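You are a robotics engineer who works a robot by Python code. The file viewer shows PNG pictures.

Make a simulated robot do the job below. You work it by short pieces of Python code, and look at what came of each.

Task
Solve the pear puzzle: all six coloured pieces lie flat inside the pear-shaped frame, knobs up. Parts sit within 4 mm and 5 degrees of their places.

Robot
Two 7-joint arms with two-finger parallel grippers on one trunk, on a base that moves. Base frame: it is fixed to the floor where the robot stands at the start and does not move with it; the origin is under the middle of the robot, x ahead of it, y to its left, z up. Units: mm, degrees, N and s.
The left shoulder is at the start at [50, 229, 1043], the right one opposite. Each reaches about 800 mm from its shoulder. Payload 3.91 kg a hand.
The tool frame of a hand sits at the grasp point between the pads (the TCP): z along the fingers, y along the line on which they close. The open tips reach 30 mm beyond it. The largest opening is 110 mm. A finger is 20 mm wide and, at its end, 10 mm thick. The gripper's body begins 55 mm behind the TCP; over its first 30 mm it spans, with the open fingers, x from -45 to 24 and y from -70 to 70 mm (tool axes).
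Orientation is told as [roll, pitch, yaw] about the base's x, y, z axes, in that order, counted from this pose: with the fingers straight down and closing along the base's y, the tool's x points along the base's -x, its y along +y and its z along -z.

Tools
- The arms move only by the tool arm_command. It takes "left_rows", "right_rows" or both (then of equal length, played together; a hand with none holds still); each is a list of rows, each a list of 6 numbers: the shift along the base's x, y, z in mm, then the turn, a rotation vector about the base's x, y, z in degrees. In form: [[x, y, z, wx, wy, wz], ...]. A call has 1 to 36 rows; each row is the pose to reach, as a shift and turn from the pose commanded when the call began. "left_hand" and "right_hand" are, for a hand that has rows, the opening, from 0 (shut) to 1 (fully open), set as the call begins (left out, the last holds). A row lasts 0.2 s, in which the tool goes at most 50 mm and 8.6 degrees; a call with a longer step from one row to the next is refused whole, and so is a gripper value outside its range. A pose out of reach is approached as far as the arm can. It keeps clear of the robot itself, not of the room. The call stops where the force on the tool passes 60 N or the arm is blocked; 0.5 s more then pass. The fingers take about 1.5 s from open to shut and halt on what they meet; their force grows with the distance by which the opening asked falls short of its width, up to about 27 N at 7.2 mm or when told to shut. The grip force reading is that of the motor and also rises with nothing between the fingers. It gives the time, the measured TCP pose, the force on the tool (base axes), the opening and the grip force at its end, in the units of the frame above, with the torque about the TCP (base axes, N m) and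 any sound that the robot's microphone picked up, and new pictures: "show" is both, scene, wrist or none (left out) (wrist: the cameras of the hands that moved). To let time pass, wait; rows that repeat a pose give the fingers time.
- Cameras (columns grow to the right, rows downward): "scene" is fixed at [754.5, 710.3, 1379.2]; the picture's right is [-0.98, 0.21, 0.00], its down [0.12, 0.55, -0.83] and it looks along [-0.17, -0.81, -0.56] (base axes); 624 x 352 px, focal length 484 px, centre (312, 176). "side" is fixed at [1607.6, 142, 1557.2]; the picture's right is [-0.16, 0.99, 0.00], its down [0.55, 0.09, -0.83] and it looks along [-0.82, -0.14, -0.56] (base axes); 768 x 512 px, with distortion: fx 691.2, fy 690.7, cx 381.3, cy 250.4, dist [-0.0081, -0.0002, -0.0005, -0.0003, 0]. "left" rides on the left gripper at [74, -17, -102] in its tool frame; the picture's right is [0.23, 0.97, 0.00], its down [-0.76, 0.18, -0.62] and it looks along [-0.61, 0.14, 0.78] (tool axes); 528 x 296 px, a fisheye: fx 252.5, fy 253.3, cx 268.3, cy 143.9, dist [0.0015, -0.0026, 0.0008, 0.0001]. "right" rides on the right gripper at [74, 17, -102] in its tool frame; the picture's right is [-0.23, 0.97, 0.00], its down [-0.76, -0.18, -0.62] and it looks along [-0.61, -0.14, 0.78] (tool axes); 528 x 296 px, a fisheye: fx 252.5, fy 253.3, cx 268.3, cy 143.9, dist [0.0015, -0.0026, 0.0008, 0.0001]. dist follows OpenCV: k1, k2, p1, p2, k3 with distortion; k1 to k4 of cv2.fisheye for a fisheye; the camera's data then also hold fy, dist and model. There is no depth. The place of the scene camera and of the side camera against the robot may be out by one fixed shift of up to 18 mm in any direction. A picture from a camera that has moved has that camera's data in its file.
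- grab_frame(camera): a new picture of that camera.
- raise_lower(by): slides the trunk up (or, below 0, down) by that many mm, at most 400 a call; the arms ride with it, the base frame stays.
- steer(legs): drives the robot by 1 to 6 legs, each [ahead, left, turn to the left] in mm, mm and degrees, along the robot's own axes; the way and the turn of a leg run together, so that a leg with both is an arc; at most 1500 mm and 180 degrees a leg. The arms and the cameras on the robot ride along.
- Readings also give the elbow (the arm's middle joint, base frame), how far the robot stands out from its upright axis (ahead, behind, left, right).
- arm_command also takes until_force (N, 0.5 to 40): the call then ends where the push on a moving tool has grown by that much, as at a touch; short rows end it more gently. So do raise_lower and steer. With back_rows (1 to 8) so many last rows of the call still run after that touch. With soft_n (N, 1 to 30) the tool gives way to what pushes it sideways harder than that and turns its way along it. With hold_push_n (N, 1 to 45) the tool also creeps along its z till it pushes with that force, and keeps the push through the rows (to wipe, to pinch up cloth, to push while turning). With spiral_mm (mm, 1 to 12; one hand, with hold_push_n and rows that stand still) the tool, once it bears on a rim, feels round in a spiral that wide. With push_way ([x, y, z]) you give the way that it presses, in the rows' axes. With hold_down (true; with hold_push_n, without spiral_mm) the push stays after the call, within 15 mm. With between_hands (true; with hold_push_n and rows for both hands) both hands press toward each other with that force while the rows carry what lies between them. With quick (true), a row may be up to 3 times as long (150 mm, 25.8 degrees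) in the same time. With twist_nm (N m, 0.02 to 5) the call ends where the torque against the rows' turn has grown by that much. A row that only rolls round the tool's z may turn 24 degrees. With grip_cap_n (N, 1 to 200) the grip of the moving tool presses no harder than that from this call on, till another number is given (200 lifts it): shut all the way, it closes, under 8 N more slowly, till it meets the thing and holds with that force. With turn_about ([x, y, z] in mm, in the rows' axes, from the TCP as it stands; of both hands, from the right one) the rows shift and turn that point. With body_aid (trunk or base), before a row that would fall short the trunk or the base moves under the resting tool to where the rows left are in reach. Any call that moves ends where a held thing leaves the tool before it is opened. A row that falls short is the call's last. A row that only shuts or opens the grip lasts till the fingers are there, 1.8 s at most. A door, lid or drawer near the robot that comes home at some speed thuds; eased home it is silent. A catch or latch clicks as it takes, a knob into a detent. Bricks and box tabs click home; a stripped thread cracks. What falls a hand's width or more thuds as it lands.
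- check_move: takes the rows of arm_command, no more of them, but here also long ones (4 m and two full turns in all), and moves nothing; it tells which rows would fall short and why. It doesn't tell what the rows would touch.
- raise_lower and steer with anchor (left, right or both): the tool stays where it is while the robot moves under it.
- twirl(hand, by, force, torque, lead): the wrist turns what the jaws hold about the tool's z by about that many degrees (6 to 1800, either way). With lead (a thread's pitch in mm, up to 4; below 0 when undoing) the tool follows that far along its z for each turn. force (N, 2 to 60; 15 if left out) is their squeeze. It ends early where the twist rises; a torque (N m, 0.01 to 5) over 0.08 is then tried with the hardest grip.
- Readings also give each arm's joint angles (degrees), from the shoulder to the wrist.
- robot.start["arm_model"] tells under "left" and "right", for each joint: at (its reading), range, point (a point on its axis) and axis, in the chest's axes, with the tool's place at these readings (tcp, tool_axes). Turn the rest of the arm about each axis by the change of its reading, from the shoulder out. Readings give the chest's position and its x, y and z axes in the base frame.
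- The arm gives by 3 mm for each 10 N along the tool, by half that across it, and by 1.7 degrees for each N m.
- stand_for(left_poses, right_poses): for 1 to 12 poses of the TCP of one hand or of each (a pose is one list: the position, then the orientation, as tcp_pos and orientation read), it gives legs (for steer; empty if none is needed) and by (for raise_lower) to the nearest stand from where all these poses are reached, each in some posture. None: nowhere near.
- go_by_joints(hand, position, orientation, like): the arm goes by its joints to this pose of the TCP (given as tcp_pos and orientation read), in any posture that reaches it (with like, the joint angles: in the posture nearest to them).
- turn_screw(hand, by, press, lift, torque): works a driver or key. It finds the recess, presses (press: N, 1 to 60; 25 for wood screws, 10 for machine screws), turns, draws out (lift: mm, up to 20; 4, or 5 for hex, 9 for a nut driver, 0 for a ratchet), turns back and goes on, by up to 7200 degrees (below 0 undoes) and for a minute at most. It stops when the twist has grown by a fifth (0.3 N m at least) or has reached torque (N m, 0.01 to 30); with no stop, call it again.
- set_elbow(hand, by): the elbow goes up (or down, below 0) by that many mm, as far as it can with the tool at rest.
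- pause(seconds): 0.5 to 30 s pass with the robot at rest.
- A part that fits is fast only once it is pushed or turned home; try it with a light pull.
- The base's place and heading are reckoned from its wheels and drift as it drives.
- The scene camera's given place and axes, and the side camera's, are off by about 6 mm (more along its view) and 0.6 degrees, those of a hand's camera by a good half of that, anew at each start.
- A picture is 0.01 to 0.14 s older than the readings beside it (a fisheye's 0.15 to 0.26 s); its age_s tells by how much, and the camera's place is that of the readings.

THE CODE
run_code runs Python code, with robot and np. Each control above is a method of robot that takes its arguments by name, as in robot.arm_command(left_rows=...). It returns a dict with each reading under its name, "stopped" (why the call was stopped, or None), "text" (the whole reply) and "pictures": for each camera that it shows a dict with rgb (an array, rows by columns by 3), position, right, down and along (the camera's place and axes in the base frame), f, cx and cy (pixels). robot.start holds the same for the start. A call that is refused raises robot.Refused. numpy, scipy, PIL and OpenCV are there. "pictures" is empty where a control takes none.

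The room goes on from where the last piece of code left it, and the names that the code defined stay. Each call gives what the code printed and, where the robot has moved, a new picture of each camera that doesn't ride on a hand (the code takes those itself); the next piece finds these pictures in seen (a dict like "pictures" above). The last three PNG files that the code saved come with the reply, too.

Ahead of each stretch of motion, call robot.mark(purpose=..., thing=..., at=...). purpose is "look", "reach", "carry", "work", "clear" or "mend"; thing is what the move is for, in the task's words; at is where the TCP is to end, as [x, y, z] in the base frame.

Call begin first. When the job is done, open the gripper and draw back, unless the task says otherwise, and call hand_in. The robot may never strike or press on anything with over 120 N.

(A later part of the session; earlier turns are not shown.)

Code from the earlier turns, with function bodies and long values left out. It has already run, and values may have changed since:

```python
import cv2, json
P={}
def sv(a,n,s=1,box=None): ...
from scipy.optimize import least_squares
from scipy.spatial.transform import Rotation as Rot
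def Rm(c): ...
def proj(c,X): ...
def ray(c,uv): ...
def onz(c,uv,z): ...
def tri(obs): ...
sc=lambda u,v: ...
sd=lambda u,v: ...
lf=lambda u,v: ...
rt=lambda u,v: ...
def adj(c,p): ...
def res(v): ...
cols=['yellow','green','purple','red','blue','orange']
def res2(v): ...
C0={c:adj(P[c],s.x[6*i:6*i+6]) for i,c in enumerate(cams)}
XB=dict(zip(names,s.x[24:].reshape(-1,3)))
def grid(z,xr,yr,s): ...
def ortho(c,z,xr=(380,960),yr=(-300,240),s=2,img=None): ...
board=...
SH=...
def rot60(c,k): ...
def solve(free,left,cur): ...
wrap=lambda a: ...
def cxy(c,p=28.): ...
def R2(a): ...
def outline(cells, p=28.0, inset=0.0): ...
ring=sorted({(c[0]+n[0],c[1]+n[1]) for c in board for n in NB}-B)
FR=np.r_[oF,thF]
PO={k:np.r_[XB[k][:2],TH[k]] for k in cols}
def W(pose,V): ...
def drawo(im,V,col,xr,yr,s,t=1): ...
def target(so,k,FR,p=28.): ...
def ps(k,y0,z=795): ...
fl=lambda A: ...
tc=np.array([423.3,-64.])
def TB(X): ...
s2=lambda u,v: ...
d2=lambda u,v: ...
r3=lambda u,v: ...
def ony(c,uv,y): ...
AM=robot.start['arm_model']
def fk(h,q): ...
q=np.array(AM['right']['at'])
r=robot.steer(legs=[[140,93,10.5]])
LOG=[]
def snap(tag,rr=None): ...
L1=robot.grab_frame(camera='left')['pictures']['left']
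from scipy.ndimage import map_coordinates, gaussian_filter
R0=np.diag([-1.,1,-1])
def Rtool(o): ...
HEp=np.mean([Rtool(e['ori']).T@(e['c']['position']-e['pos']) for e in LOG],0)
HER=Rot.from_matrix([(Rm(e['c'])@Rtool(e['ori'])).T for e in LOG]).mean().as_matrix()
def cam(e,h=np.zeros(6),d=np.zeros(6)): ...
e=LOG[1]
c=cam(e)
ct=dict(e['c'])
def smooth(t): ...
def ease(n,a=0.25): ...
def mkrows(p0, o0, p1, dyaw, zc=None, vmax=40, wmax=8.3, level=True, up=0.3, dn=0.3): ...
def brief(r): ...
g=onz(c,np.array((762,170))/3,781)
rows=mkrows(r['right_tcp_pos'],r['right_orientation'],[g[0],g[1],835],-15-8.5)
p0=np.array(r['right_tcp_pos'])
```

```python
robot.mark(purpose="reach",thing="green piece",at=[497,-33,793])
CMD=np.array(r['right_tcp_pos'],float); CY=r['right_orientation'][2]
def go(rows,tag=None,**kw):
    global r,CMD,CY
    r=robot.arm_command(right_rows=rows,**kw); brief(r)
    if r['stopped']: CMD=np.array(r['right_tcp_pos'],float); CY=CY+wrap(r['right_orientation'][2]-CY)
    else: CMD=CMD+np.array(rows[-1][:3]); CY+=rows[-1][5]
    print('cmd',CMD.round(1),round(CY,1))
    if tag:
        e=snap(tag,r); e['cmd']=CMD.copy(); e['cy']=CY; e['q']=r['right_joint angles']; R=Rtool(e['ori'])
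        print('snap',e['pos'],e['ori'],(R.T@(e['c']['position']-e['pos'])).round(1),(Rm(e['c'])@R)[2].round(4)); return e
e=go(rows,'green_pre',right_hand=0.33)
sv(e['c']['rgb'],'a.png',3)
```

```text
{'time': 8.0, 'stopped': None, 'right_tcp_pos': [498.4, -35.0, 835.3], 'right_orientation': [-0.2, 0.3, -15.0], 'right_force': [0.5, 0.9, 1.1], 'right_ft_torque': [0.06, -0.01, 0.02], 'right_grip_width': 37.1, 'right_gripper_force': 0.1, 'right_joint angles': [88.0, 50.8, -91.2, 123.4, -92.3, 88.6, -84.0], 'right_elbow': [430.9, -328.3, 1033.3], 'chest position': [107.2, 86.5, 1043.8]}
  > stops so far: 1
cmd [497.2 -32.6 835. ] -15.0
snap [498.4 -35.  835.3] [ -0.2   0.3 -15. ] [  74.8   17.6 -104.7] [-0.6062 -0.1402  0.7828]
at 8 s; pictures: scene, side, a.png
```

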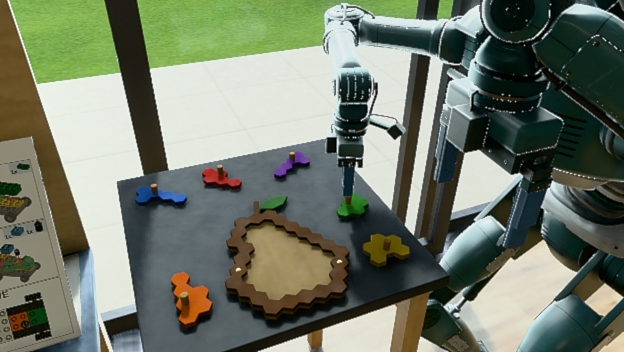

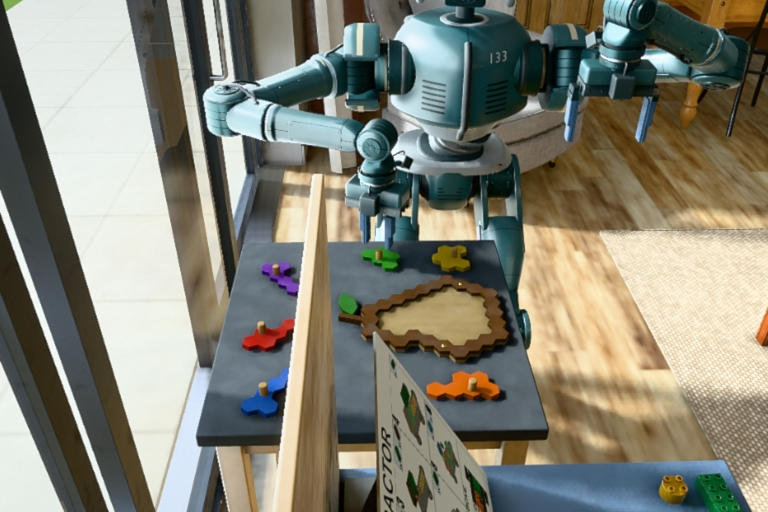

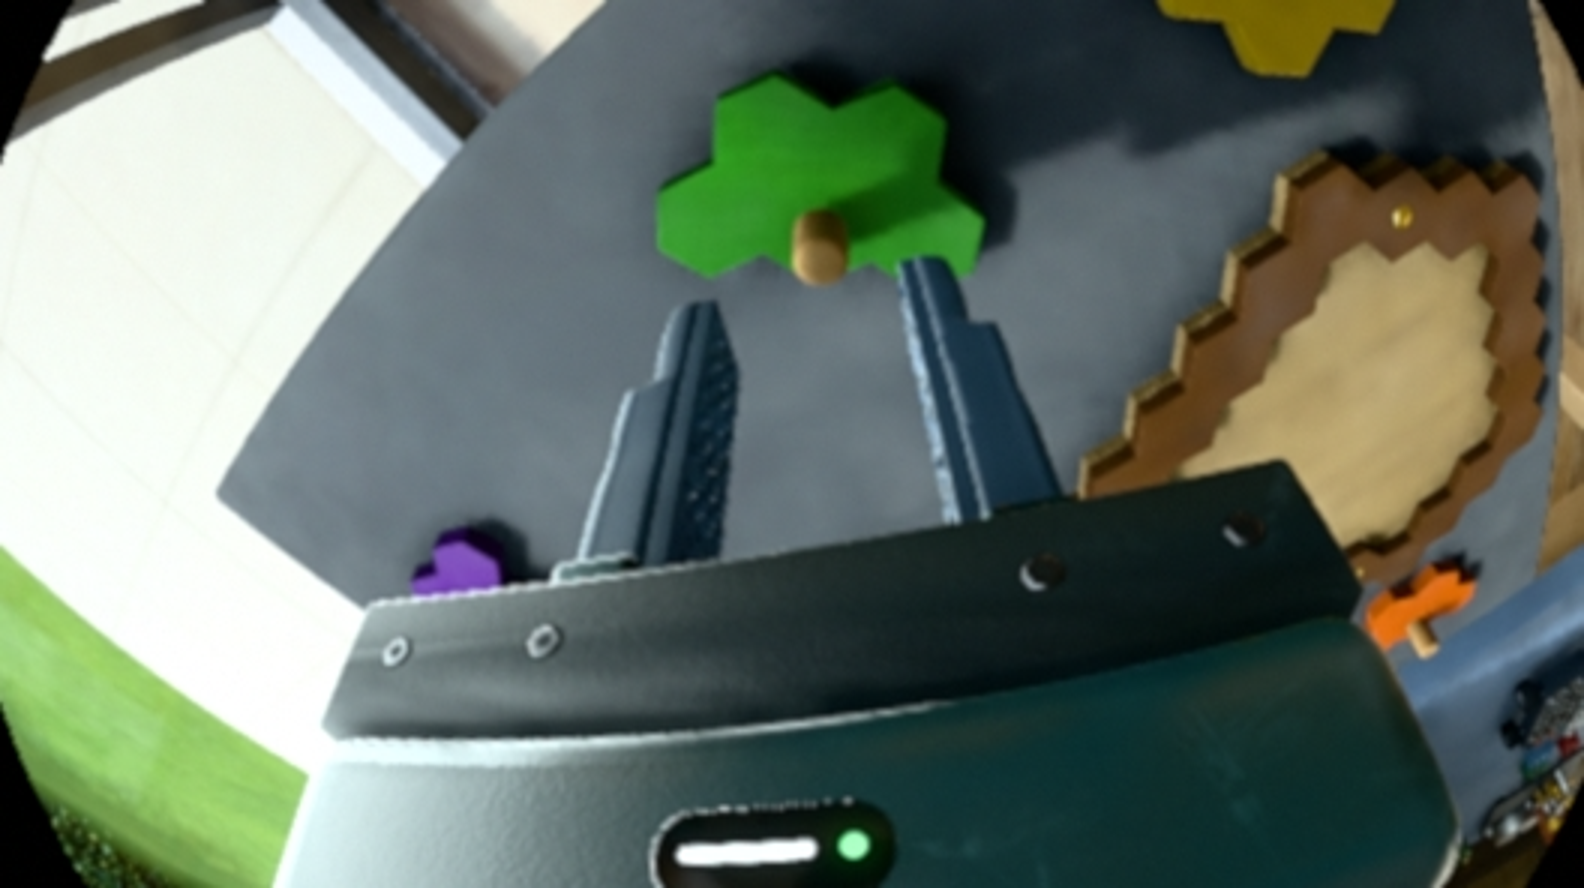

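```python
BODY=np.array([(0,900),(290,900),(310,720),(360,590),(545,568),(1000,495),(1290,448),(1370,580),(1470,760),(1480,900)])/3
def hull(p): return cv2.convexHull(np.asarray(p,np.float32))[:,0]
def toolcam(h):
    c=dict(LOG[0]['c']); c['position']=HEp+h[:3]; c['right'],c['down'],c['along']=(Rot.from_rotvec(np.radians(h[3:])).as_matrix()@HER).T; return c
def fmask(e,h,extra=()):
    S=4; M=np.zeros((296*S,528*S),np.uint8); ct=toolcam(h); w=e['w']/2
    polys=[BODY]
    for sg in (1,-1):
        polys.append(hull(proj(ct,np.array([(x,sg*y,z) for x in (-10,10) for y in (w-.5,w+11) for z in (30,-50)],float))))
        polys.append(hull(proj(ct,np.array([(x,sg*y,z) for x in (-10,10) for y in (w-.5,w+15) for z in (10,-55)],float))))
    for p in polys+list(extra): cv2.fillPoly(M,[np.round(np.clip(p,-2000,2000)*S).astype(np.int32)],1)
    return cv2.dilate(M,np.ones((15,15),np.uint8))
circ=np.array([(np.cos(a),np.sin(a)) for a in np.linspace(0,2*np.pi,16,endpoint=False)])
def samples(V,sign=1,ts=(.22,.4,.6,.78)):
    A=V;Bv=np.roll(V,-1,0); d=(Bv-A)/np.linalg.norm(Bv-A,axis=1)[:,None]; n=sign*np.stack([d[:,1],-d[:,0]],-1)
    return np.concatenate([A+(Bv-A)*t for t in ts]),np.concatenate([n]*len(ts))
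SM={k:samples(outline(SH[k])) for k in cols}; SM['fin']=samples(outline(board),-1); SM['fout']=samples(outline(board+ring))
HUE={'yellow':50,'green':112,'purple':272,'red':0,'blue':218,'orange':22,'fin':25,'fout':25}
def find_edges(img,uv,n,rad,hue):
    im=img.astype(float); ts=np.arange(-rad-2,rad+2.01,.25); t2=np.stack([-n[:,1],n[:,0]],-1); prof=0
    for o in (-.7,0,.7):
        q=uv[:,None]+n[:,None]*ts[None,:,None]+o*t2[:,None]-.5
        prof=prof+np.stack([map_coordinates(im[...,ch],[q[...,1],q[...,0]],order=3,mode='nearest') for ch in range(3)],-1)/3
    g=np.zeros(prof.shape[:2]); g[:,2:-2]=np.linalg.norm(prof[:,4:]-prof[:,:-4],axis=-1)
    out=np.full(len(uv),np.nan)
    for i in range(len(uv)):
        pk=[j for j in range(8,len(ts)-8) if g[i,j]>=g[i,j-1] and g[i,j]>g[i,j+1] and g[i,j]>9]
        best=None
        for j in pk:
            hsv=cv2.cvtColor(np.clip(prof[i,j-7],0,255).astype(np.float32)[None,None]/255,cv2.COLOR_RGB2HSV)[0,0]
            if abs(wrap(hsv[0]-hue))>22 or hsv[1]<.25: continue
            sc_=g[i,j]*np.exp(-.5*(ts[j]/(rad*.8))**2)
            if best is None or sc_>best[0]: best=(sc_,j)
        if best:
            j=best[1]; a,b,c_=g[i,j-1:j+2]; out[i]=ts[j]+.25*.5*(a-c_)/(a-2*b+c_-1e-9)
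    return out
def P3(T,V,z=0.):
    # T=(x,y,theta,z,tiltx,tilty)
    X=np.c_[V@R2(T[2]).T,np.full(len(V),z)]
    if len(T)>4: X=X@Rot.from_rotvec(np.radians([T[4],T[5],0])).as_matrix().T
    return X+[T[0],T[1],T[3]]
def knobhull(c,T): return hull(proj(c,np.r_[P3(T,circ*7),P3(T,circ*7,23)]))
def bodyhulls(c,k,T): return [hull(proj(c,np.r_[P3(T,outline([q])),P3(T,outline([q]),-10)])) for q in SH[k]]
def measure(e,c,h,objs,ins,rad,held=None,nomask=False):
    # objs: name->T ; returns name->(idx,uv,normal)
    kn=[knobhull(c,T) for k,T in objs.items() if k in cols]
    out={}; H,Wd=c['rgb'].shape[:2]
    M0=fmask(e,h,kn); M1=fmask(e,h,kn+bodyhulls(c,held,objs[held])) if held else M0
    for k,T in objs.items():
        p,n=SM[k]; p=p-ins[k]*n; X=P3(T,p); uv=proj(c,X); tg=proj(c,P3(T,p+np.stack([-n[:,1],n[:,0]],-1)))-uv; un=proj(c,P3(T,p+n))-uv
        nn=np.stack([tg[:,1],-tg[:,0]],-1); nn/=np.linalg.norm(nn,axis=1)[:,None]; nn*=np.sign((nn*un).sum(1))[:,None]
        wall=((proj(c,X-[0,0,9])-uv)*nn).sum(1)
        ok=(uv[:,0]>4)&(uv[:,0]<Wd-4)&(uv[:,1]>4)&(uv[:,1]<H-4)&(np.hypot(uv[:,0]-268,uv[:,1]-144)<255)&~((wall>.4)&(wall<2.2))
        M=M0 if k==held else M1
        idx=np.where(ok)[0]; idx=idx[M[(uv[idx,1]*4).astype(int),(uv[idx,0]*4).astype(int)]==0]
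        if len(idx)==0: continue
        t=find_edges(c['rgb'],uv[idx],nn[idx],rad,HUE[k]); g=~np.isnan(t)
        if g.sum()>3: out[k]=(idx[g],uv[idx][g]+nn[idx][g]*t[g,None],nn[idx][g])
    return out
def eres(c,k,T,ins,m):
    idx,uv,nn=m; p,n=SM[k]; return ((proj(c,P3(T,p[idx]-ins*n[idx]))-uv)*nn).sum(1)
def overlay(c,objs,ins,meas=None,s=3,box=None):
    im=cv2.resize(c['rgb'],None,fx=s,fy=s,interpolation=cv2.INTER_CUBIC)
    for k,T in objs.items():
        V=outline(SH[k],28,ins[k]) if k in cols else outline(board,28,-ins[k]) if k=='fin' else outline(board+ring,28,ins[k])
        ps_=[proj(c,P3(T,V))]+([proj(c,P3(T,circ*6.5,22))] if k in cols else [])
        for q in ps_: cv2.polylines(im,[np.round((q*s-.5)*16).astype(np.int32)],True,(255,255,255),1,cv2.LINE_AA,4)
        if meas and k in meas:
            for q in meas[k][1]: cv2.circle(im,tuple(int(v) for v in np.round((q*s-.5)*16)),24,(255,0,255),-1,cv2.LINE_AA,4)
    return im if box is None else im[box[1]*s:box[3]*s,box[0]*s:box[2]*s]
# state: dict of parameter blocks with priors
ST={'h':np.zeros(6),'FR':FR.copy(),'z':np.array([759.,764.,765.]),'ins':np.array([.8,0.,0.])}
for k in cols: ST['t_'+k]=PO[k].copy()
PRI={'h':(np.zeros(6),np.array([2,2,2,.3,.3,.3])),'z':(ST['z'].copy(),np.array([5,5,5.])),'ins':(ST['ins'].copy(),np.array([1,1,1.])),'FR':(FR.copy(),np.array([5,5,2.]))}
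for k in cols: PRI['t_'+k]=(PO[k].copy(),np.array([5,5,3.]))
WHERE={k:'t' for k in cols}
def addview(i,sg=(.7,.7,.7,.12,.12,.12)):
    ST['d%d'%i]=np.zeros(6); PRI['d%d'%i]=(np.zeros(6),np.array(sg)); LOG[i]['where']=dict(WHERE)
def heldT(e,d,g):
    # g=(tx,ty,dtheta,tz,tiltx,tilty) in the tool frame
    R=Rot.from_rotvec(np.radians(d[3:])).as_matrix()@Rtool(e['ori']); p=e['pos']+d[:3]+R@[g[0],g[1],g[3]]
    A=R@R0@Rot.from_rotvec(np.radians([g[4],g[5],0])).as_matrix()@Rot.from_euler('z',g[2],degrees=True).as_matrix()
    n=A[:,2]; return np.array([p[0],p[1],np.degrees(np.arctan2(A[1,0]-A[0,1],A[0,0]+A[1,1])),p[2],np.degrees(-n[1]),np.degrees(n[0])])
def scene_of(S,i):
    e=LOG[i]; o={'fin':np.r_[S['FR'],S['z'][1]],'fout':np.r_[S['FR'],S['z'][1]]}; held=None
    for k,w in e['where'].items():
        if w=='t': o[k]=np.r_[S['t_'+k],S['z'][0]]
        elif w[0]=='p': o[k]=np.r_[S[w+'_'+k],S['z'][2]]
        elif w[0]=='g': o[k]=heldT(e,S['d%d'%i],S[w+'_'+k]); held=k
    ins={k:S['ins'][0] for k in cols}; ins['fin']=S['ins'][1]; ins['fout']=S['ins'][2]
    return cam(e,S['h'],S['d%d'%i]),o,ins,held
MEAS={}
def fit(views,free,rads=(4,2.5,1.8),remeasure=None):
    for rad in rads:
        for i in (views if remeasure is None else remeasure):
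            c,o,ins,held=scene_of(ST,i); MEAS[i]=measure(LOG[i],c,ST['h'],o,ins,rad,held)
        sz=np.cumsum([0]+[len(ST[k]) for k in free])
        def un(v): S=dict(ST); S.update({k:v[sz[j]:sz[j+1]] for j,k in enumerate(free)}); return S
        def f(v):
            S=un(v); r_=[]
            for i in views:
                c,o,ins,held=scene_of(S,i)
                for k,m in MEAS[i].items():
                    x=eres(c,k,o[k],ins[k],m)/.35; r_.append(.7*np.sign(x)*np.sqrt(np.log1p(x*x)))
            r_+=[(S[k]-PRI[k][0])/PRI[k][1] for k in free]
            return np.concatenate(r_)
        s_=least_squares(f,np.concatenate([ST[k] for k in free]),method='lm',max_nfev=12*(sz[-1]+1),ftol=1e-5); ST.update({k:v.copy() for k,v in un(s_.x).items()})
    sd_=np.sqrt(np.diag(np.linalg.inv(s_.jac.T@s_.jac)))
    for j,k in enumerate(free): print(k,ST[k].round(2),'+-',sd_[sz[j]:sz[j+1]].round(2))
    for i in views[-3:]:
        c,o,ins,held=scene_of(ST,i); print(i,LOG[i]['tag'],{k:(len(m[0]),round(float(np.median(abs(eres(c,k,o[k],ins[k],m)))),2)) for k,m in MEAS[i].items()})
def show(i,n,s=3,box=None,pts=True):
    c,o,ins,held=scene_of(ST,i); sv(overlay(c,o,ins,MEAS.get(i) if pts else None,s,box),n)
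np.set_printoptions(suppress=True,linewidth=160)
addview(0,(3,3,.7,.12,.12,.4)); addview(1); addview(2)
fit([0,1,2],list(ST))
show(1,'a.png'); show(2,'b.png')
print(robot.grab_frame(camera='right').keys())
```

```text
h [ 1.61 -0.5   0.47  0.05 -0.16 -0.07] +- [1.34 1.35 1.75 0.09 0.1  0.23]
FR [599.12 162.71  10.22] +- [1.61 1.42 0.25]
z [760.75 765.12 765.  ] +- [1.88 1.87 5.  ]
ins [ 0.39  0.33 -0.3 ] +- [0.08 0.17 0.2 ]
t_yellow [468.68 112.58 -79.34] +- [1.44 1.36 0.34]
t_green [498.33 -32.5   57.48] +- [1.32 1.32 0.35]
t_purple [ 579.6  -218.67   49.97] +- [1.57 1.46 0.38]
t_red [ 745.32 -197.02  -87.21] +- [1.71 1.74 0.69]
t_blue [ 884.65 -149.22  -89.  ] +- [5. 5. 3.]
t_orange [825.8  165.55 -82.24] +- [2.04 2.08 1.01]
d0 [-0.99 -1.   -0.07 -0.02  0.   -0.18] +- [1.03 1.14 0.58 0.09 0.1  0.11]
d1 [ 0.41 -0.31 -1.1  -0.06  0.04 -0.08] +- [0.58 0.59 0.52 0.09 0.1  0.09]
d2 [-0.38  0.48  1.12  0.04 -0.1   0.11] +- [0.57 0.58 0.55 0.08 0.09 0.09]
0 start {'fin': (24, 0.17), 'fout': (56, 0.1), 'yellow': (39, 0.14), 'green': (27, 0.16), 'purple': (50, 0.14)}
1 stand1 {'fin': (86, 0.16), 'fout': (99, 0.22), 'yellow': (41, 0.12), 'green': (34, 0.16), 'purple': (49, 0.11), 'red': (38, 0.18)}
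2 green_pre {'fin': (78, 0.15), 'fout': (122, 0.12), 'yellow': (18, 0.05), 'green': (39, 0.21), 'purple': (13, 0.08), 'orange': (32, 0.15)}
dict_keys(['stopped', 'text', 'taken', 'pictures'])
at 8 s; pictures: a.png, b.png
```

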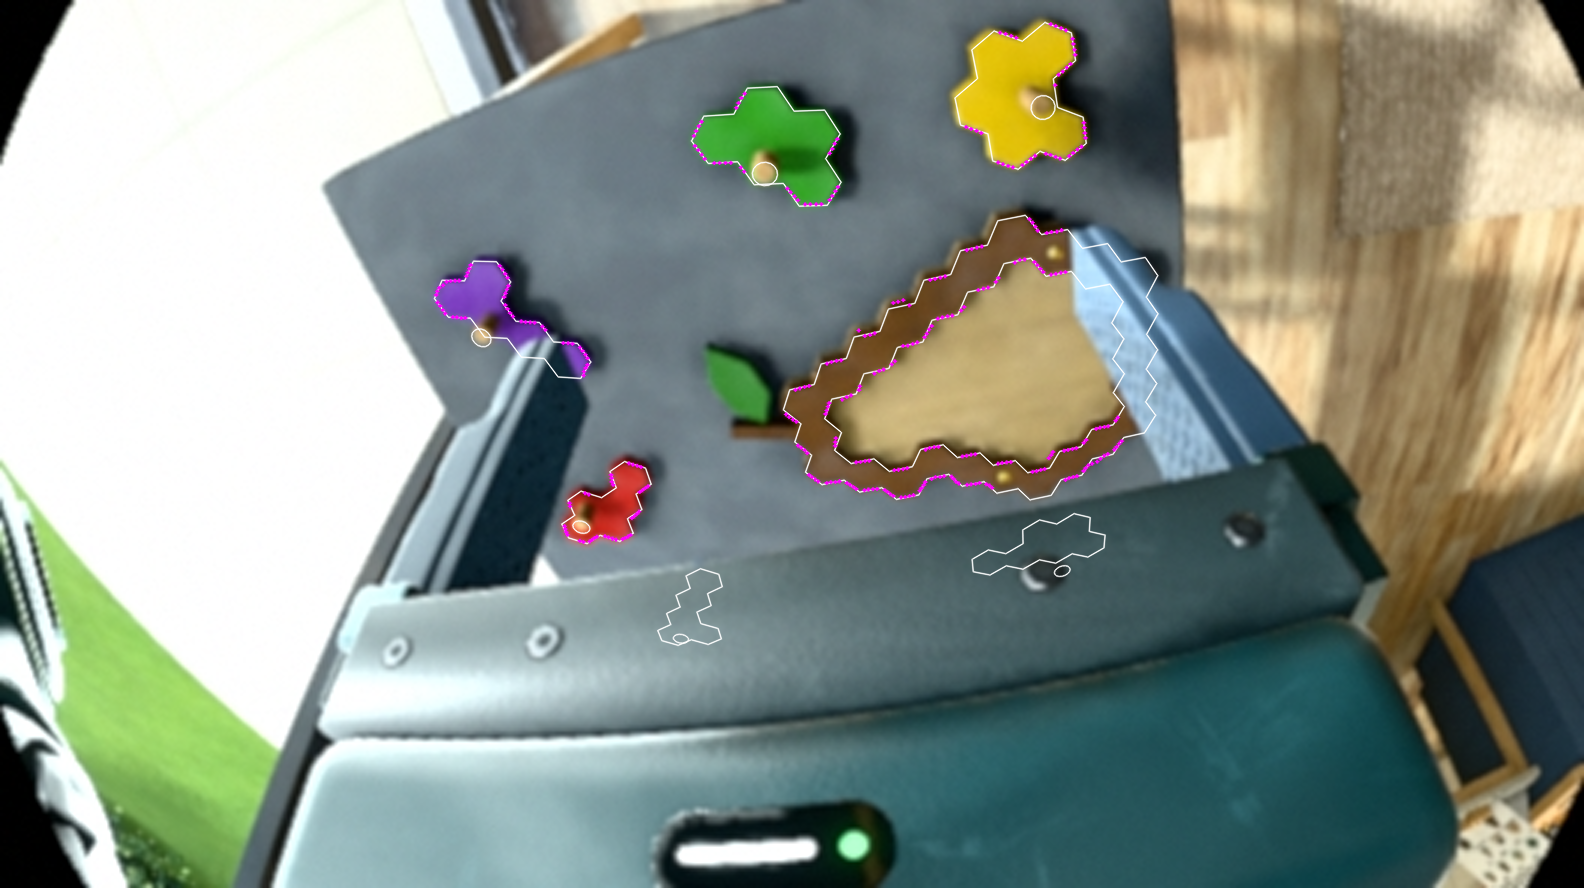

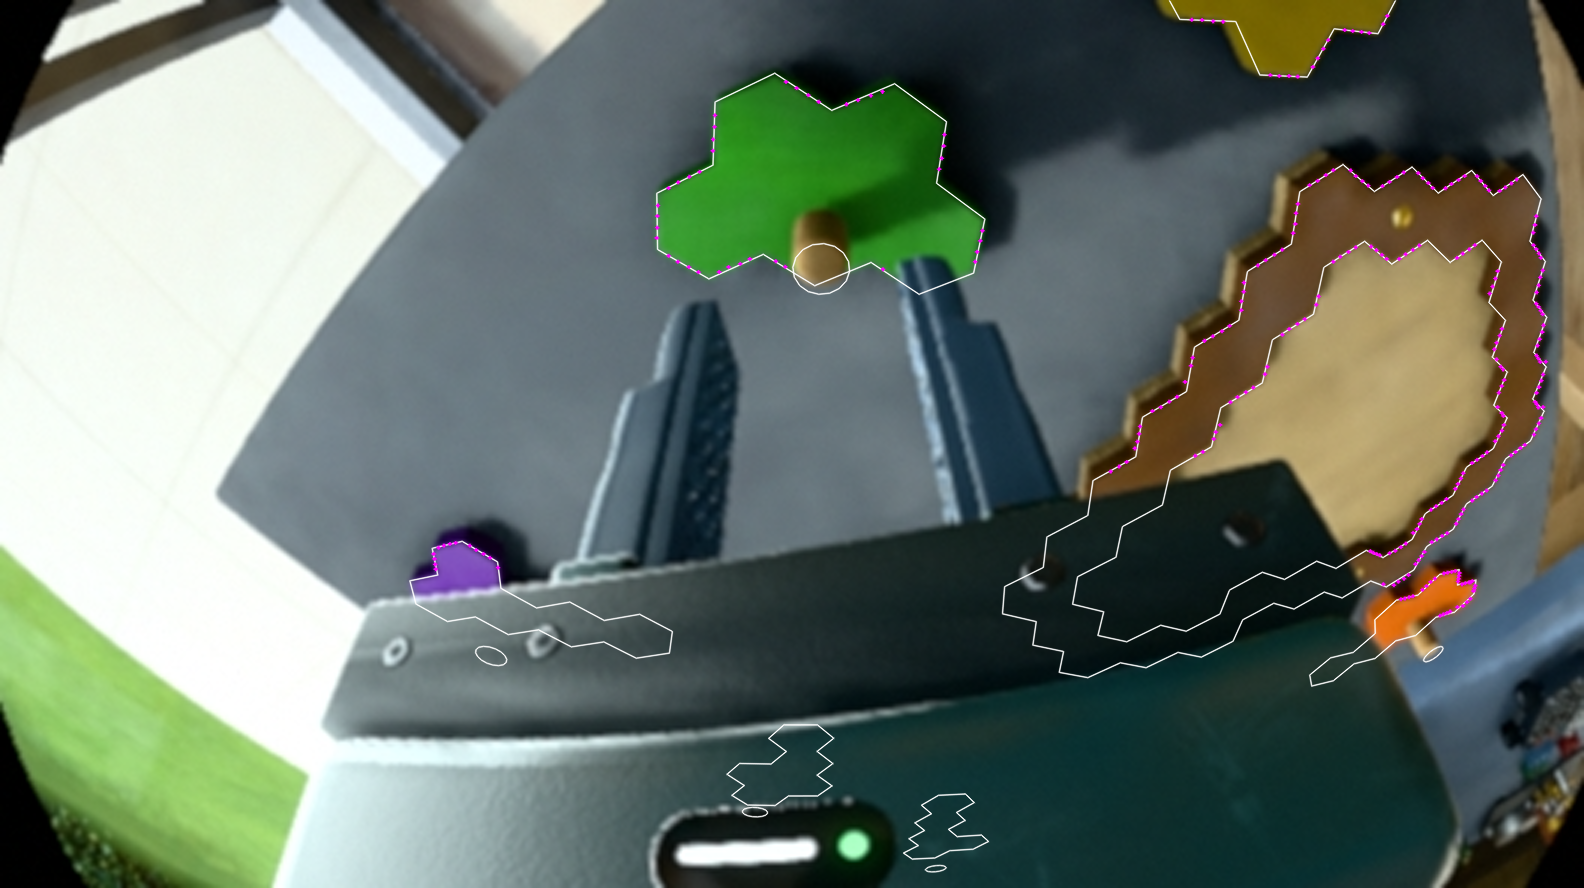

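```python
HEp=np.mean([Rtool(e['ori']).T@(e['c']['position']-e['pos']) for e in LOG],0)
HER=Rot.from_matrix([(Rm(e['c'])@Rtool(e['ori'])).T for e in LOG]).mean().as_matrix(); print(HEp)
def fromcam(e):
    e.setdefault('rpos',e['pos']); e.setdefault('rori',e['ori'])
    R=Rot.from_matrix(Rm(e['c']).T@HER.T).as_matrix(); e['pos']=e['c']['position']-R@HEp; e['ori']=Rot.from_matrix(R@R0).as_euler('xyz',degrees=True)
for e in LOG: fromcam(e); print(e['pos'].round(2),e['rpos'],e['ori'].round(2),e['rori'])
def snap(tag,rr):
    c=robot.grab_frame(camera='right')['pictures']['right']
    e=dict(tag=tag,c=c,pos=np.array(rr['right_tcp_pos'],float),ori=np.array(rr['right_orientation'],float),w=rr['right_grip_width']); fromcam(e); LOG.append(e); return e
c2=robot.grab_frame(camera='right'); print(c2['text'],c2['pictures']['right']['position'],LOG[2]['c']['position'],np.abs(c2['pictures']['right']['rgb'].astype(float)-LOG[2]['c']['rgb']).mean())
fit([0,1,2],list(ST),rads=(2,))
for i,n in ((1,'a'),(2,'b')):
    ct=toolcam(np.zeros(6)); s=7; im=cv2.resize(LOG[i]['c']['rgb'],None,fx=s,fy=s,interpolation=cv2.INTER_CUBIC); w=LOG[i]['w']/2
    for sg in (1,-1):
        for pl in ([(10,w,-20),(10,w,30),(-10,w,30),(-10,w,-20)],[(10,w,30),(10,w+10,30),(10,w+10,10)]):
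            q=proj(ct,np.array(pl,float)*[1,sg,1]); cv2.polylines(im,[np.round((q*s-.5)*16).astype(np.int32)],False,(255,0,0),1,cv2.LINE_AA,4)
    sv(im[60*s:170*s,155*s:400*s],n+'.png')
```

```text
[  74.80316936   17.02479055 -103.50373631]
[ 322.81 -140.33 1057.4 ] [ 322.3 -140.8 1057.2] [ 0.03 -0.01 -0.04] [0.1 0.1 0. ]
[ 446.7    -6.52 1056.25] [ 447.    -5.2 1057.6] [0.02 0.1  8.47] [0.  0.  8.5]
[498.59 -34.23 836.44] [498.4 -35.  835.3] [ -0.15   0.31 -14.93] [ -0.2   0.3 -15. ]
taken [431.3   1.6 940.3] [431.3   1.6 940.3] 2.3282934923559924
h [ 0.7  -0.78  0.81  0.11 -0.26 -0.14] +- [1.35 1.36 1.75 0.1  0.11 0.23]
FR [599.62 162.68  10.4 ] +- [1.62 1.42 0.25]
z [761.8  766.13 765.  ] +- [1.89 1.87 5.  ]
ins [ 0.42  0.33 -0.21] +- [0.09 0.18 0.22]
t_yellow [469.41 112.08 -79.26] +- [1.44 1.36 0.35]
t_green [499.37 -32.49  57.74] +- [1.32 1.32 0.34]
t_purple [ 581.08 -218.33   50.02] +- [1.58 1.46 0.37]
t_red [ 746.69 -196.57  -87.01] +- [1.74 1.75 0.71]
t_blue [ 884.65 -149.22  -89.  ] +- [5. 5. 3.]
t_orange [826.34 165.92 -82.34] +- [2.13 2.12 1.  ]
d0 [-1.81 -1.01 -0.47 -0.01  0.06 -0.18] +- [1.06 1.15 0.58 0.09 0.1  0.11]
d1 [ 0.45  0.22 -0.07 -0.01 -0.07 -0.  ] +- [0.59 0.59 0.52 0.09 0.1  0.09]
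d2 [-0.49 -0.06  0.44  0.01 -0.04  0.04] +- [0.58 0.58 0.55 0.09 0.09 0.09]
0 start {'fin': (27, 0.15), 'fout': (57, 0.1), 'yellow': (40, 0.19), 'green': (26, 0.17), 'purple': (49, 0.16)}
1 stand1 {'fin': (90, 0.16), 'fout': (97, 0.18), 'yellow': (42, 0.1), 'green': (33, 0.2), 'purple': (49, 0.14), 'red': (39, 0.2)}
2 green_pre {'fin': (69, 0.15), 'fout': (116, 0.12), 'yellow': (16, 0.11), 'green': (37, 0.16), 'purple': (17, 0.12), 'orange': (32, 0.18)}
at 8 s; pictures: a.png, b.png
```

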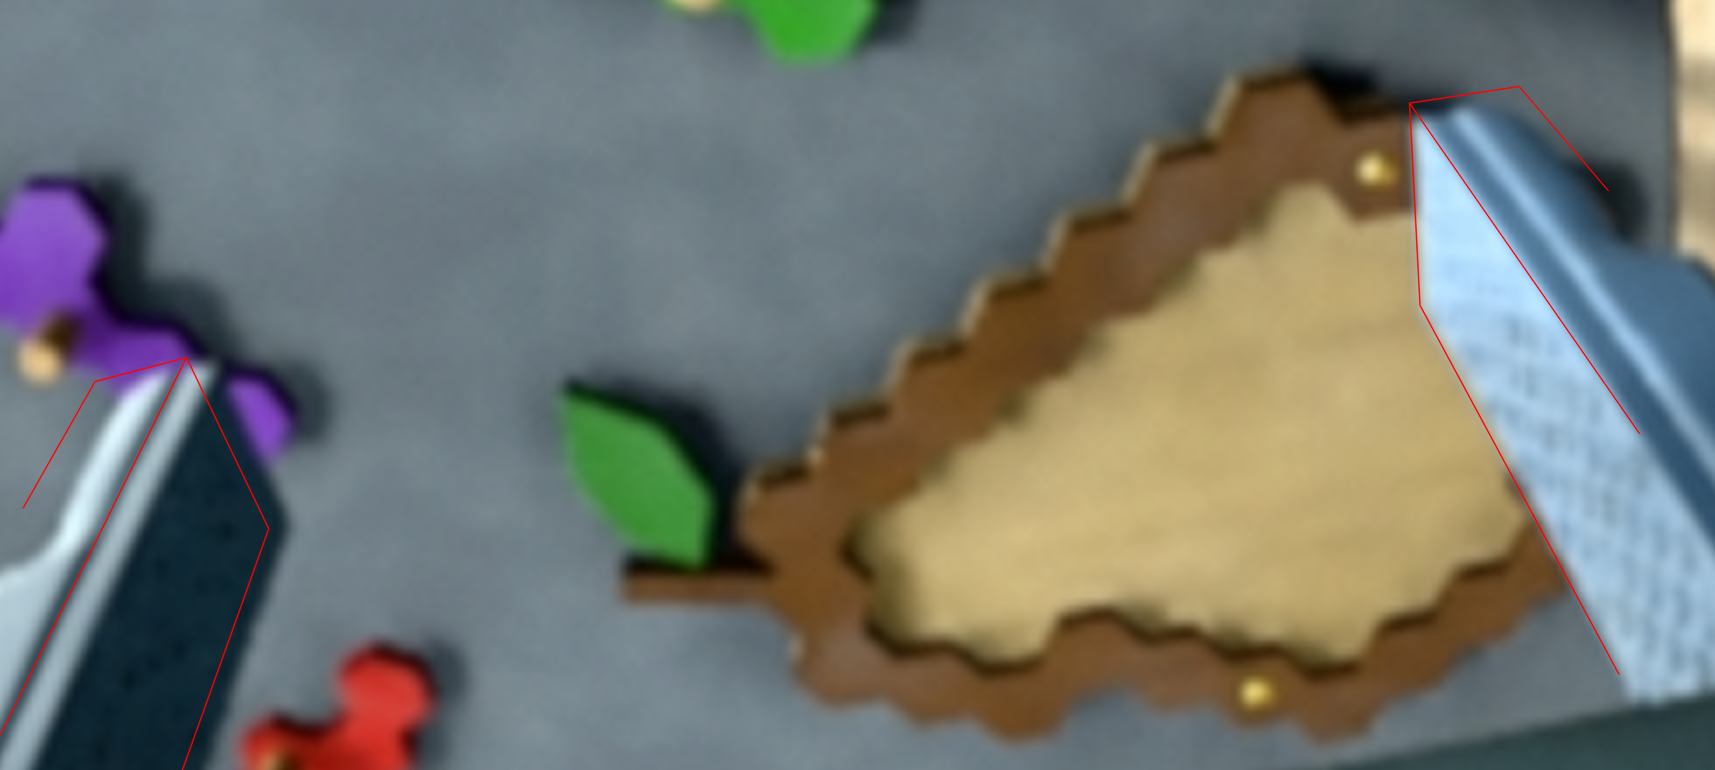

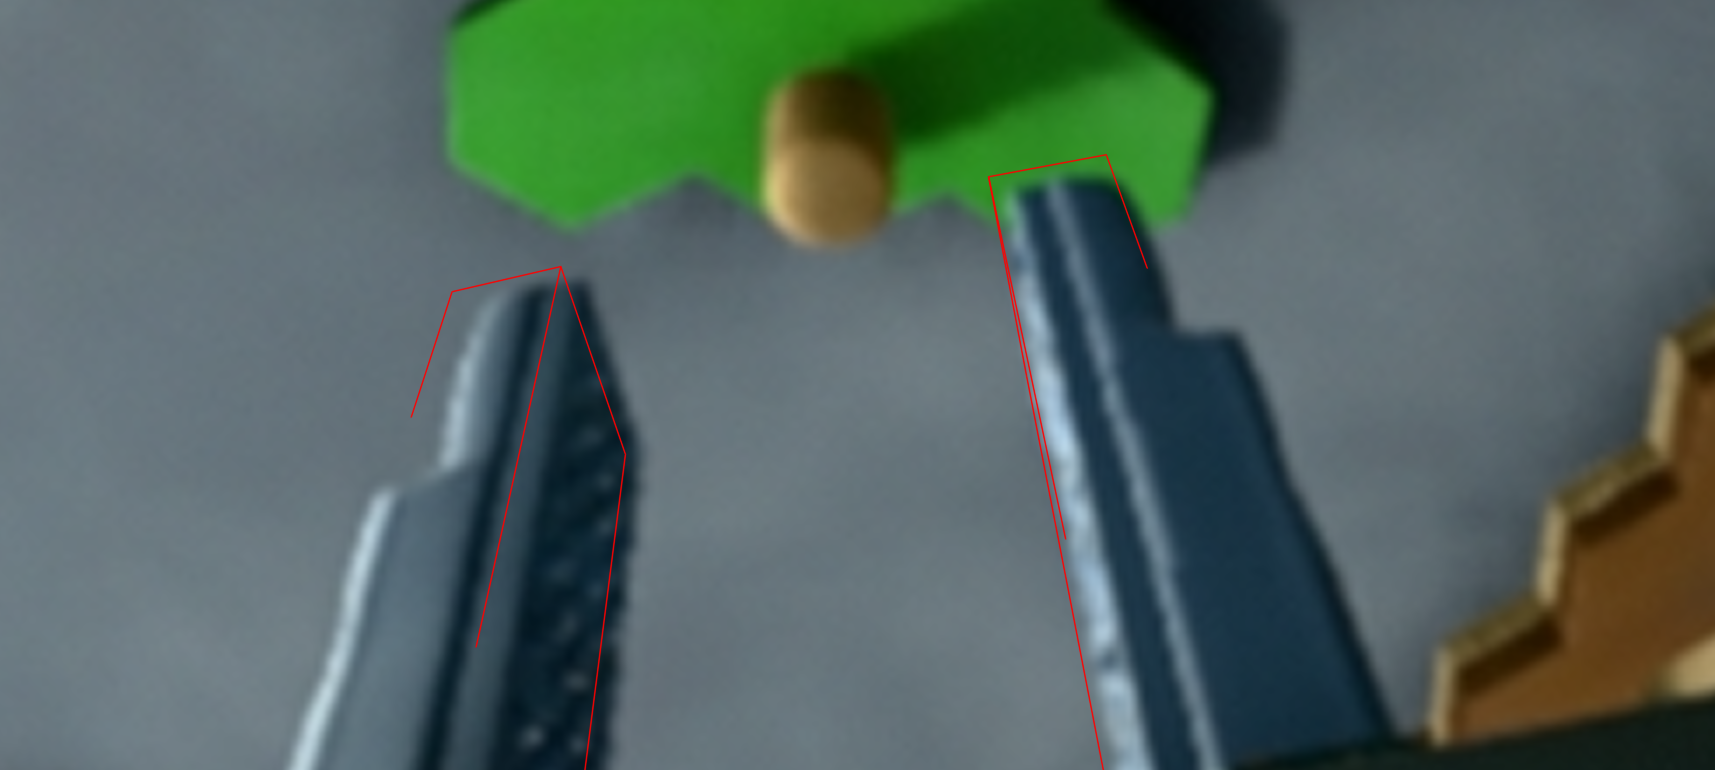

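```python
FO=[((1,-1),109.9,(215,362)),((-1,-1),109.9,(288,515)),((1,1),109.9,(1411,118)),((-1,1),109.9,(1419,298)),((1,-1),36.8,(586,283)),((-1,-1),36.8,(642,443)),((1,1),36.8,(1010,190))]
FE=[((-1,-1),109.9,(198,760)),((1,-1),109.9,(20,760)),((-1,1),109.9,(1632,697)),((1,1),109.9,(1715,555)),((-1,-1),36.8,(600,760))]
def ff(v):
    ct=toolcam(v[:6]); r_=[]
    for (sx,sy),w,uv in FO: r_+=list((proj(ct,np.array([sx*v[6],sy*w/2,v[7]]))-(np.array(uv)/7+[155,60]))/.5)
    for j,((sx,sy),w,uv) in enumerate(FE): r_+=list((proj(ct,np.array([sx*v[6],sy*w/2,v[8+j]]))-(np.array(uv)/7+[155,60]))/.7)
    return np.r_[r_,v[:3]/2,(v[3:6]-ST['h'][3:])/[.12,.12,.25],(v[7]-30)/.5]
s_=least_squares(ff,np.r_[np.zeros(6),9,30,np.full(5,-20)]); print(s_.x.round(2),s_.fun.round(1),np.sqrt(np.diag(np.linalg.inv(s_.jac.T@s_.jac))).round(2))
PRI['h']=(np.r_[s_.x[:3],s_.x[3:6]],np.array([.8,.6,.8,.2,.2,.2]))
for i in (1,2): PRI['d%d'%i]=(np.zeros(6),np.array([.4,.4,.4,.08,.08,.08]))
fit([0,1,2],list(ST),rads=(2,))
c,o,ins,_=scene_of(ST,2)
for hk in (16,18,20): print(hk,(proj(c,P3(o['green'],np.zeros((1,2)),hk))-[155,60])*7)
```

```text
[  2.05  -0.99  -1.94   0.1   -0.18  -0.13   9.07  30.12  -4.   -22.75 -23.45 -31.3  -11.74] [-0.4  0.2 -0.6  0.3  1.3  0.3  1.3  0.2 -0.2 -2.2 -0.2 -0.1 -2.3  0.   0.   0.   1.4  0.6  0.9 -0.5 -1.5  0.9  0.7  0.1  1.  -0.5 -1.  -0.1  0.7  0.   0.2] [0.3  0.38 0.61 0.1  0.11 0.14 0.13 0.49 0.78 0.72 0.72 0.7  0.76]
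h [ 1.76 -1.25 -1.69  0.08 -0.29 -0.21] +- [0.7  0.55 0.78 0.07 0.08 0.17]
FR [598.76 162.8   10.42] +- [1.06 0.88 0.19]
z [764.14 768.37 765.  ] +- [1.01 1.02 5.  ]
ins [ 0.42  0.34 -0.3 ] +- [0.08 0.15 0.18]
t_yellow [468.45 112.09 -79.14] +- [0.87 0.77 0.3 ]
t_green [498.55 -32.61  57.65] +- [0.78 0.7  0.32]
t_purple [ 580.35 -218.32   50.07] +- [1.06 0.93 0.34]
t_red [ 745.96 -196.14  -86.89] +- [1.27 1.26 0.71]
t_blue [ 884.65 -149.22  -89.  ] +- [5. 5. 3.]
t_orange [825.28 166.31 -82.11] +- [1.68 1.61 0.99]
d0 [-1.68 -1.34 -0.54 -0.    0.1  -0.18] +- [0.88 0.98 0.55 0.09 0.09 0.09]
d1 [ 0.36  0.23 -0.08  0.01 -0.05 -0.01] +- [0.34 0.35 0.34 0.06 0.07 0.06]
d2 [-0.35 -0.18  0.19  0.01 -0.01  0.04] +- [0.34 0.35 0.35 0.06 0.07 0.06]
0 start {'fin': (17, 0.13), 'fout': (51, 0.11), 'yellow': (38, 0.14), 'green': (27, 0.12), 'purple': (49, 0.14)}
1 stand1 {'fin': (90, 0.17), 'fout': (102, 0.18), 'yellow': (41, 0.11), 'green': (34, 0.19), 'purple': (50, 0.13), 'red': (37, 0.2)}
2 green_pre {'fin': (78, 0.16), 'fout': (121, 0.12), 'yellow': (18, 0.06), 'green': (39, 0.17), 'purple': (13, 0.09), 'orange': (32, 0.15)}
16 [[830.17817363 182.40268957]]
18 [[830.4660608  190.98256164]]
20 [[830.75902789 199.73816351]]
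at 8 s; pictures: none, as the robot has not moved
```

```python
def cur(i=-1):
    i=i%len(LOG); e=LOG[i]; d=ST.get('d%d'%i,np.zeros(6))
    R=Rot.from_rotvec(np.radians(d[3:])).as_matrix()@Rtool(e['ori'])
    return e['pos']+d[:3],Rot.from_matrix(R@R0).as_euler('xyz',degrees=True)
p,o=cur()
rows=mkrows(p,o,[*ST['t_green'][:2],ST['z'][0]+32.5],0,vmax=16); print(rows)
go(rows)
e=go([[0]*6],'green_grip',right_hand=0.0)
sv(e['c']['rgb'],'a.png',3)
```

```text
[[0.017, 0.1, -2.222, 0.003, -0.018, -0.0], [0.067, 0.4, -8.887, 0.013, -0.071, -0.0], [0.152, 0.899, -19.997, 0.029, -0.16, -0.0], [0.236, 1.399, -31.106, 0.044, -0.249, -0.0], [0.287, 1.699, -37.772, 0.054, -0.303, -0.0], [0.304, 1.798, -39.993, 0.057, -0.321, -0.0]]
{'time': 9.4, 'stopped': None, 'right_tcp_pos': [497.4, -31.9, 800.1], 'right_orientation': [0.1, -0.2, -15.0], 'right_force': [-4.0, -1.7, 12.4], 'right_ft_torque': [-0.2, 0.26, 0.01], 'right_grip_width': 37.2, 'right_gripper_force': 0.7, 'right_joint angles': [83.7, 50.2, -93.7, 122.7, -98.2, 85.0, -83.5], 'right_elbow': [434.6, -324.3, 1016.9], 'chest position': [106.1, 86.1, 1042.8]}
  > stops so far: 1
cmd [497.5 -30.8 795. ] -15.0
{'time': 10.2, 'stopped': None, 'right_tcp_pos': [499.3, -32.2, 799.4], 'right_orientation': [0.1, -0.1, -15.0], 'right_force': [-1.6, -0.8, 12.7], 'right_ft_torque': [-0.04, 0.07, -0.02], 'right_grip_width': 11.8, 'right_gripper_force': 26.7, 'right_joint angles': [83.7, 50.1, -93.6, 122.5, -98.0, 85.1, -83.7], 'right_elbow': [434.6, -324.3, 1016.9], 'chest position': [106.2, 86.0, 1042.5]}
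  > left_mean force: [0.43, -0.2, 0.21]
  > right_mean force: [-1.67, -1.17, 12.7]
  > stops so far: 1
cmd [497.5 -30.8 795. ] -15.0
snap [499.0863079  -31.01718941 799.7230063 ] [  0.02209486  -0.1783135  -14.97251309] [  74.8   17.  -103.5] [-0.6062 -0.1417  0.7827]
at 10 s; pictures: scene, side, a.png
```

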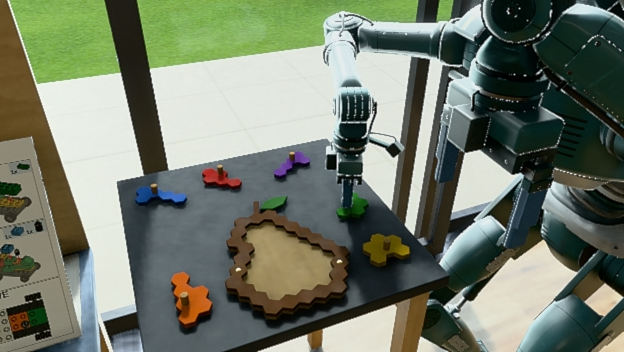

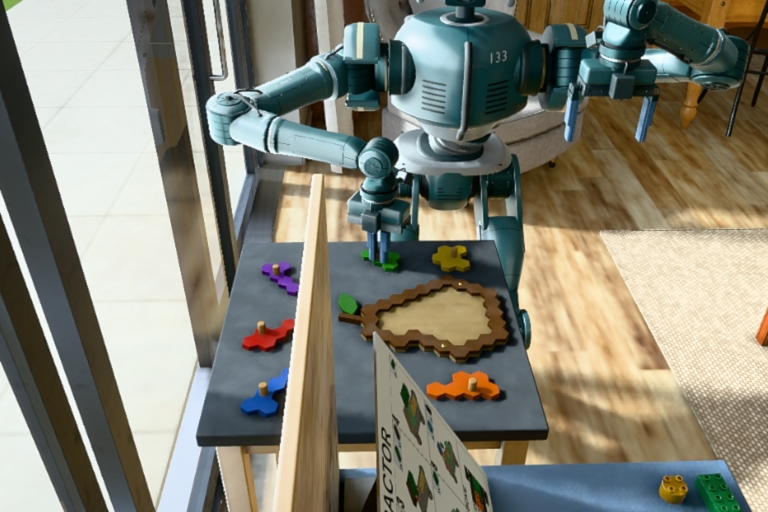

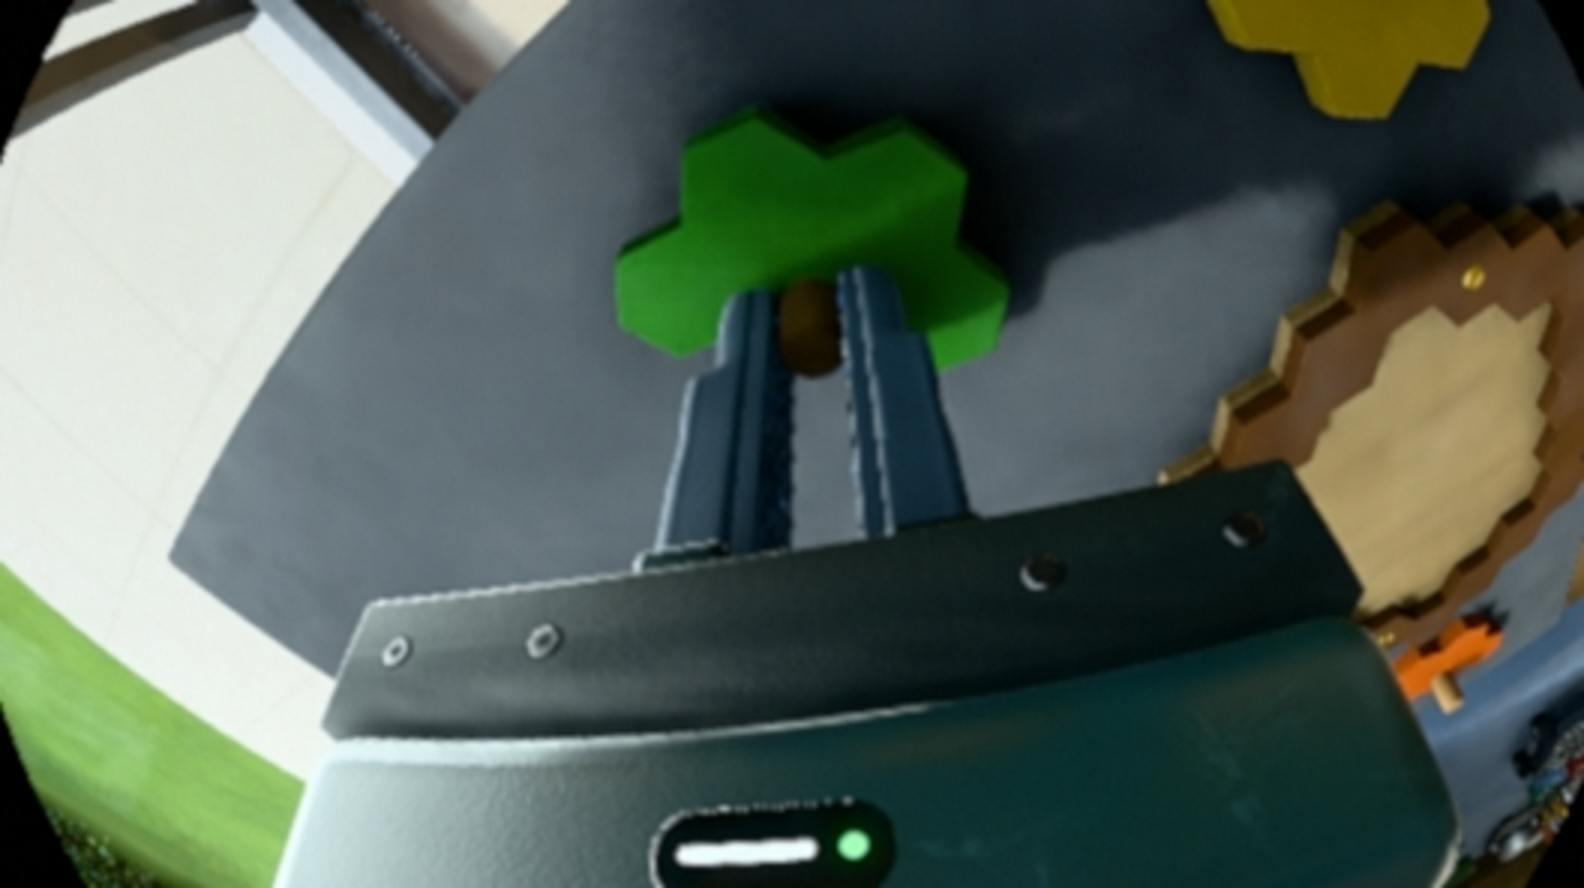

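```python
def grip_state(k,name,i):
    e=LOG[i]; WHERE[k]=name
    ST[name+'_'+k]=np.array([0,0,ST['t_'+k][2]-e['ori'][2],e['pos'][2]-ST['z'][0],0,0.])
    PRI[name+'_'+k]=(ST[name+'_'+k].copy(),np.array([3,1,3,5,.3,.3]))
grip_state('green','g0',3); addview(3,(.4,.4,.4,.08,.08,.08))
fit([0,1,2,3],list(ST),remeasure=[3])
show(3,'a.png')
c,o,ins,_=scene_of(ST,3); s=6
im=cv2.resize((255*(c['rgb']/255.)**.6).astype(np.uint8),None,fx=s,fy=s,interpolation=cv2.INTER_CUBIC)
for k,V in (('green',outline(SH['green'],28,.4)),('yellow',outline(SH['yellow'],28,.4)),('fout',outline(board+ring))):
    for dz,col in ((0,(255,255,255)),(-10,(255,0,0)),(-15,(0,255,255))):
        for q in proj(c,P3(o[k],V,dz)): cv2.circle(im,tuple(int(v) for v in np.round((q*s-.5)*16)),32,col,-1,cv2.LINE_AA,4)
sv(im[:180*s,190*s:],'b.png')
for i,uv in ((0,(600,354)),(1,(324,188)),(2,(216,494)),(3,(168,558))):
    c=scene_of(ST,i)[0]; print([onz(c,np.array(uv)/3,z).round(1) for z in (750,755,760)])
```

```text
h [ 1.52 -1.3  -1.64  0.05 -0.26 -0.24] +- [0.68 0.49 0.77 0.06 0.07 0.17]
FR [598.56 163.12  10.39] +- [0.99 0.75 0.18]
z [764.79 769.15 765.  ] +- [0.94 0.92 5.  ]
ins [ 0.47  0.2  -0.15] +- [0.07 0.13 0.16]
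t_yellow [468.55 112.48 -79.09] +- [0.82 0.65 0.26]
t_green [498.64 -32.12  57.65] +- [0.73 0.59 0.31]
t_purple [ 580.28 -217.4    50.05] +- [1.   0.79 0.34]
t_red [ 745.59 -195.29  -86.9 ] +- [1.2  1.15 0.72]
t_blue [ 884.65 -149.22  -89.  ] +- [5. 5. 3.]
t_orange [825.07 166.71 -81.93] +- [1.52 1.45 0.77]
d0 [-1.3  -0.92 -0.49  0.01  0.08 -0.18] +- [0.84 0.95 0.55 0.09 0.09 0.09]
d1 [ 0.44  0.36  0.05  0.04 -0.08 -0.02] +- [0.33 0.35 0.33 0.06 0.06 0.06]
d2 [-0.33  0.24  0.65  0.03 -0.02  0.03] +- [0.27 0.29 0.3  0.06 0.06 0.05]
g0_green [-0.29 -0.16 72.2  35.1   0.03  0.15] +- [0.71 0.51 0.28 0.9  0.26 0.28]
d3 [-0.09 -0.58 -0.62 -0.02  0.07  0.03] +- [0.29 0.3  0.32 0.07 0.06 0.06]
1 stand1 {'fin': (90, 0.19), 'fout': (102, 0.18), 'yellow': (41, 0.13), 'green': (34, 0.19), 'purple': (50, 0.12), 'red': (37, 0.21)}
2 green_pre {'fin': (78, 0.16), 'fout': (121, 0.12), 'yellow': (18, 0.08), 'green': (39, 0.18), 'purple': (13, 0.07), 'orange': (32, 0.16)}
3 green_grip {'fin': (71, 0.14), 'fout': (60, 0.1), 'yellow': (17, 0.13), 'green': (48, 0.33), 'orange': (32, 0.2)}
[array([ 472.1, -317.1,  750. ]), array([ 469.3, -314.8,  755. ]), array([ 466.6, -312.5,  760. ])]
[array([ 474.6, -319.8,  750. ]), array([ 473.4, -315.9,  755. ]), array([ 472.1, -312.1,  760. ])]
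[array([ 472.6, -323.4,  750. ]), array([ 471.4, -315. ,  755. ]), array([ 470.3, -306.5,  760. ])]
[array([ 472.5, -328.9,  750. ]), array([ 471.1, -318.1,  755. ]), array([ 469.7, -307.3,  760. ])]
at 10 s; pictures: a.png
```

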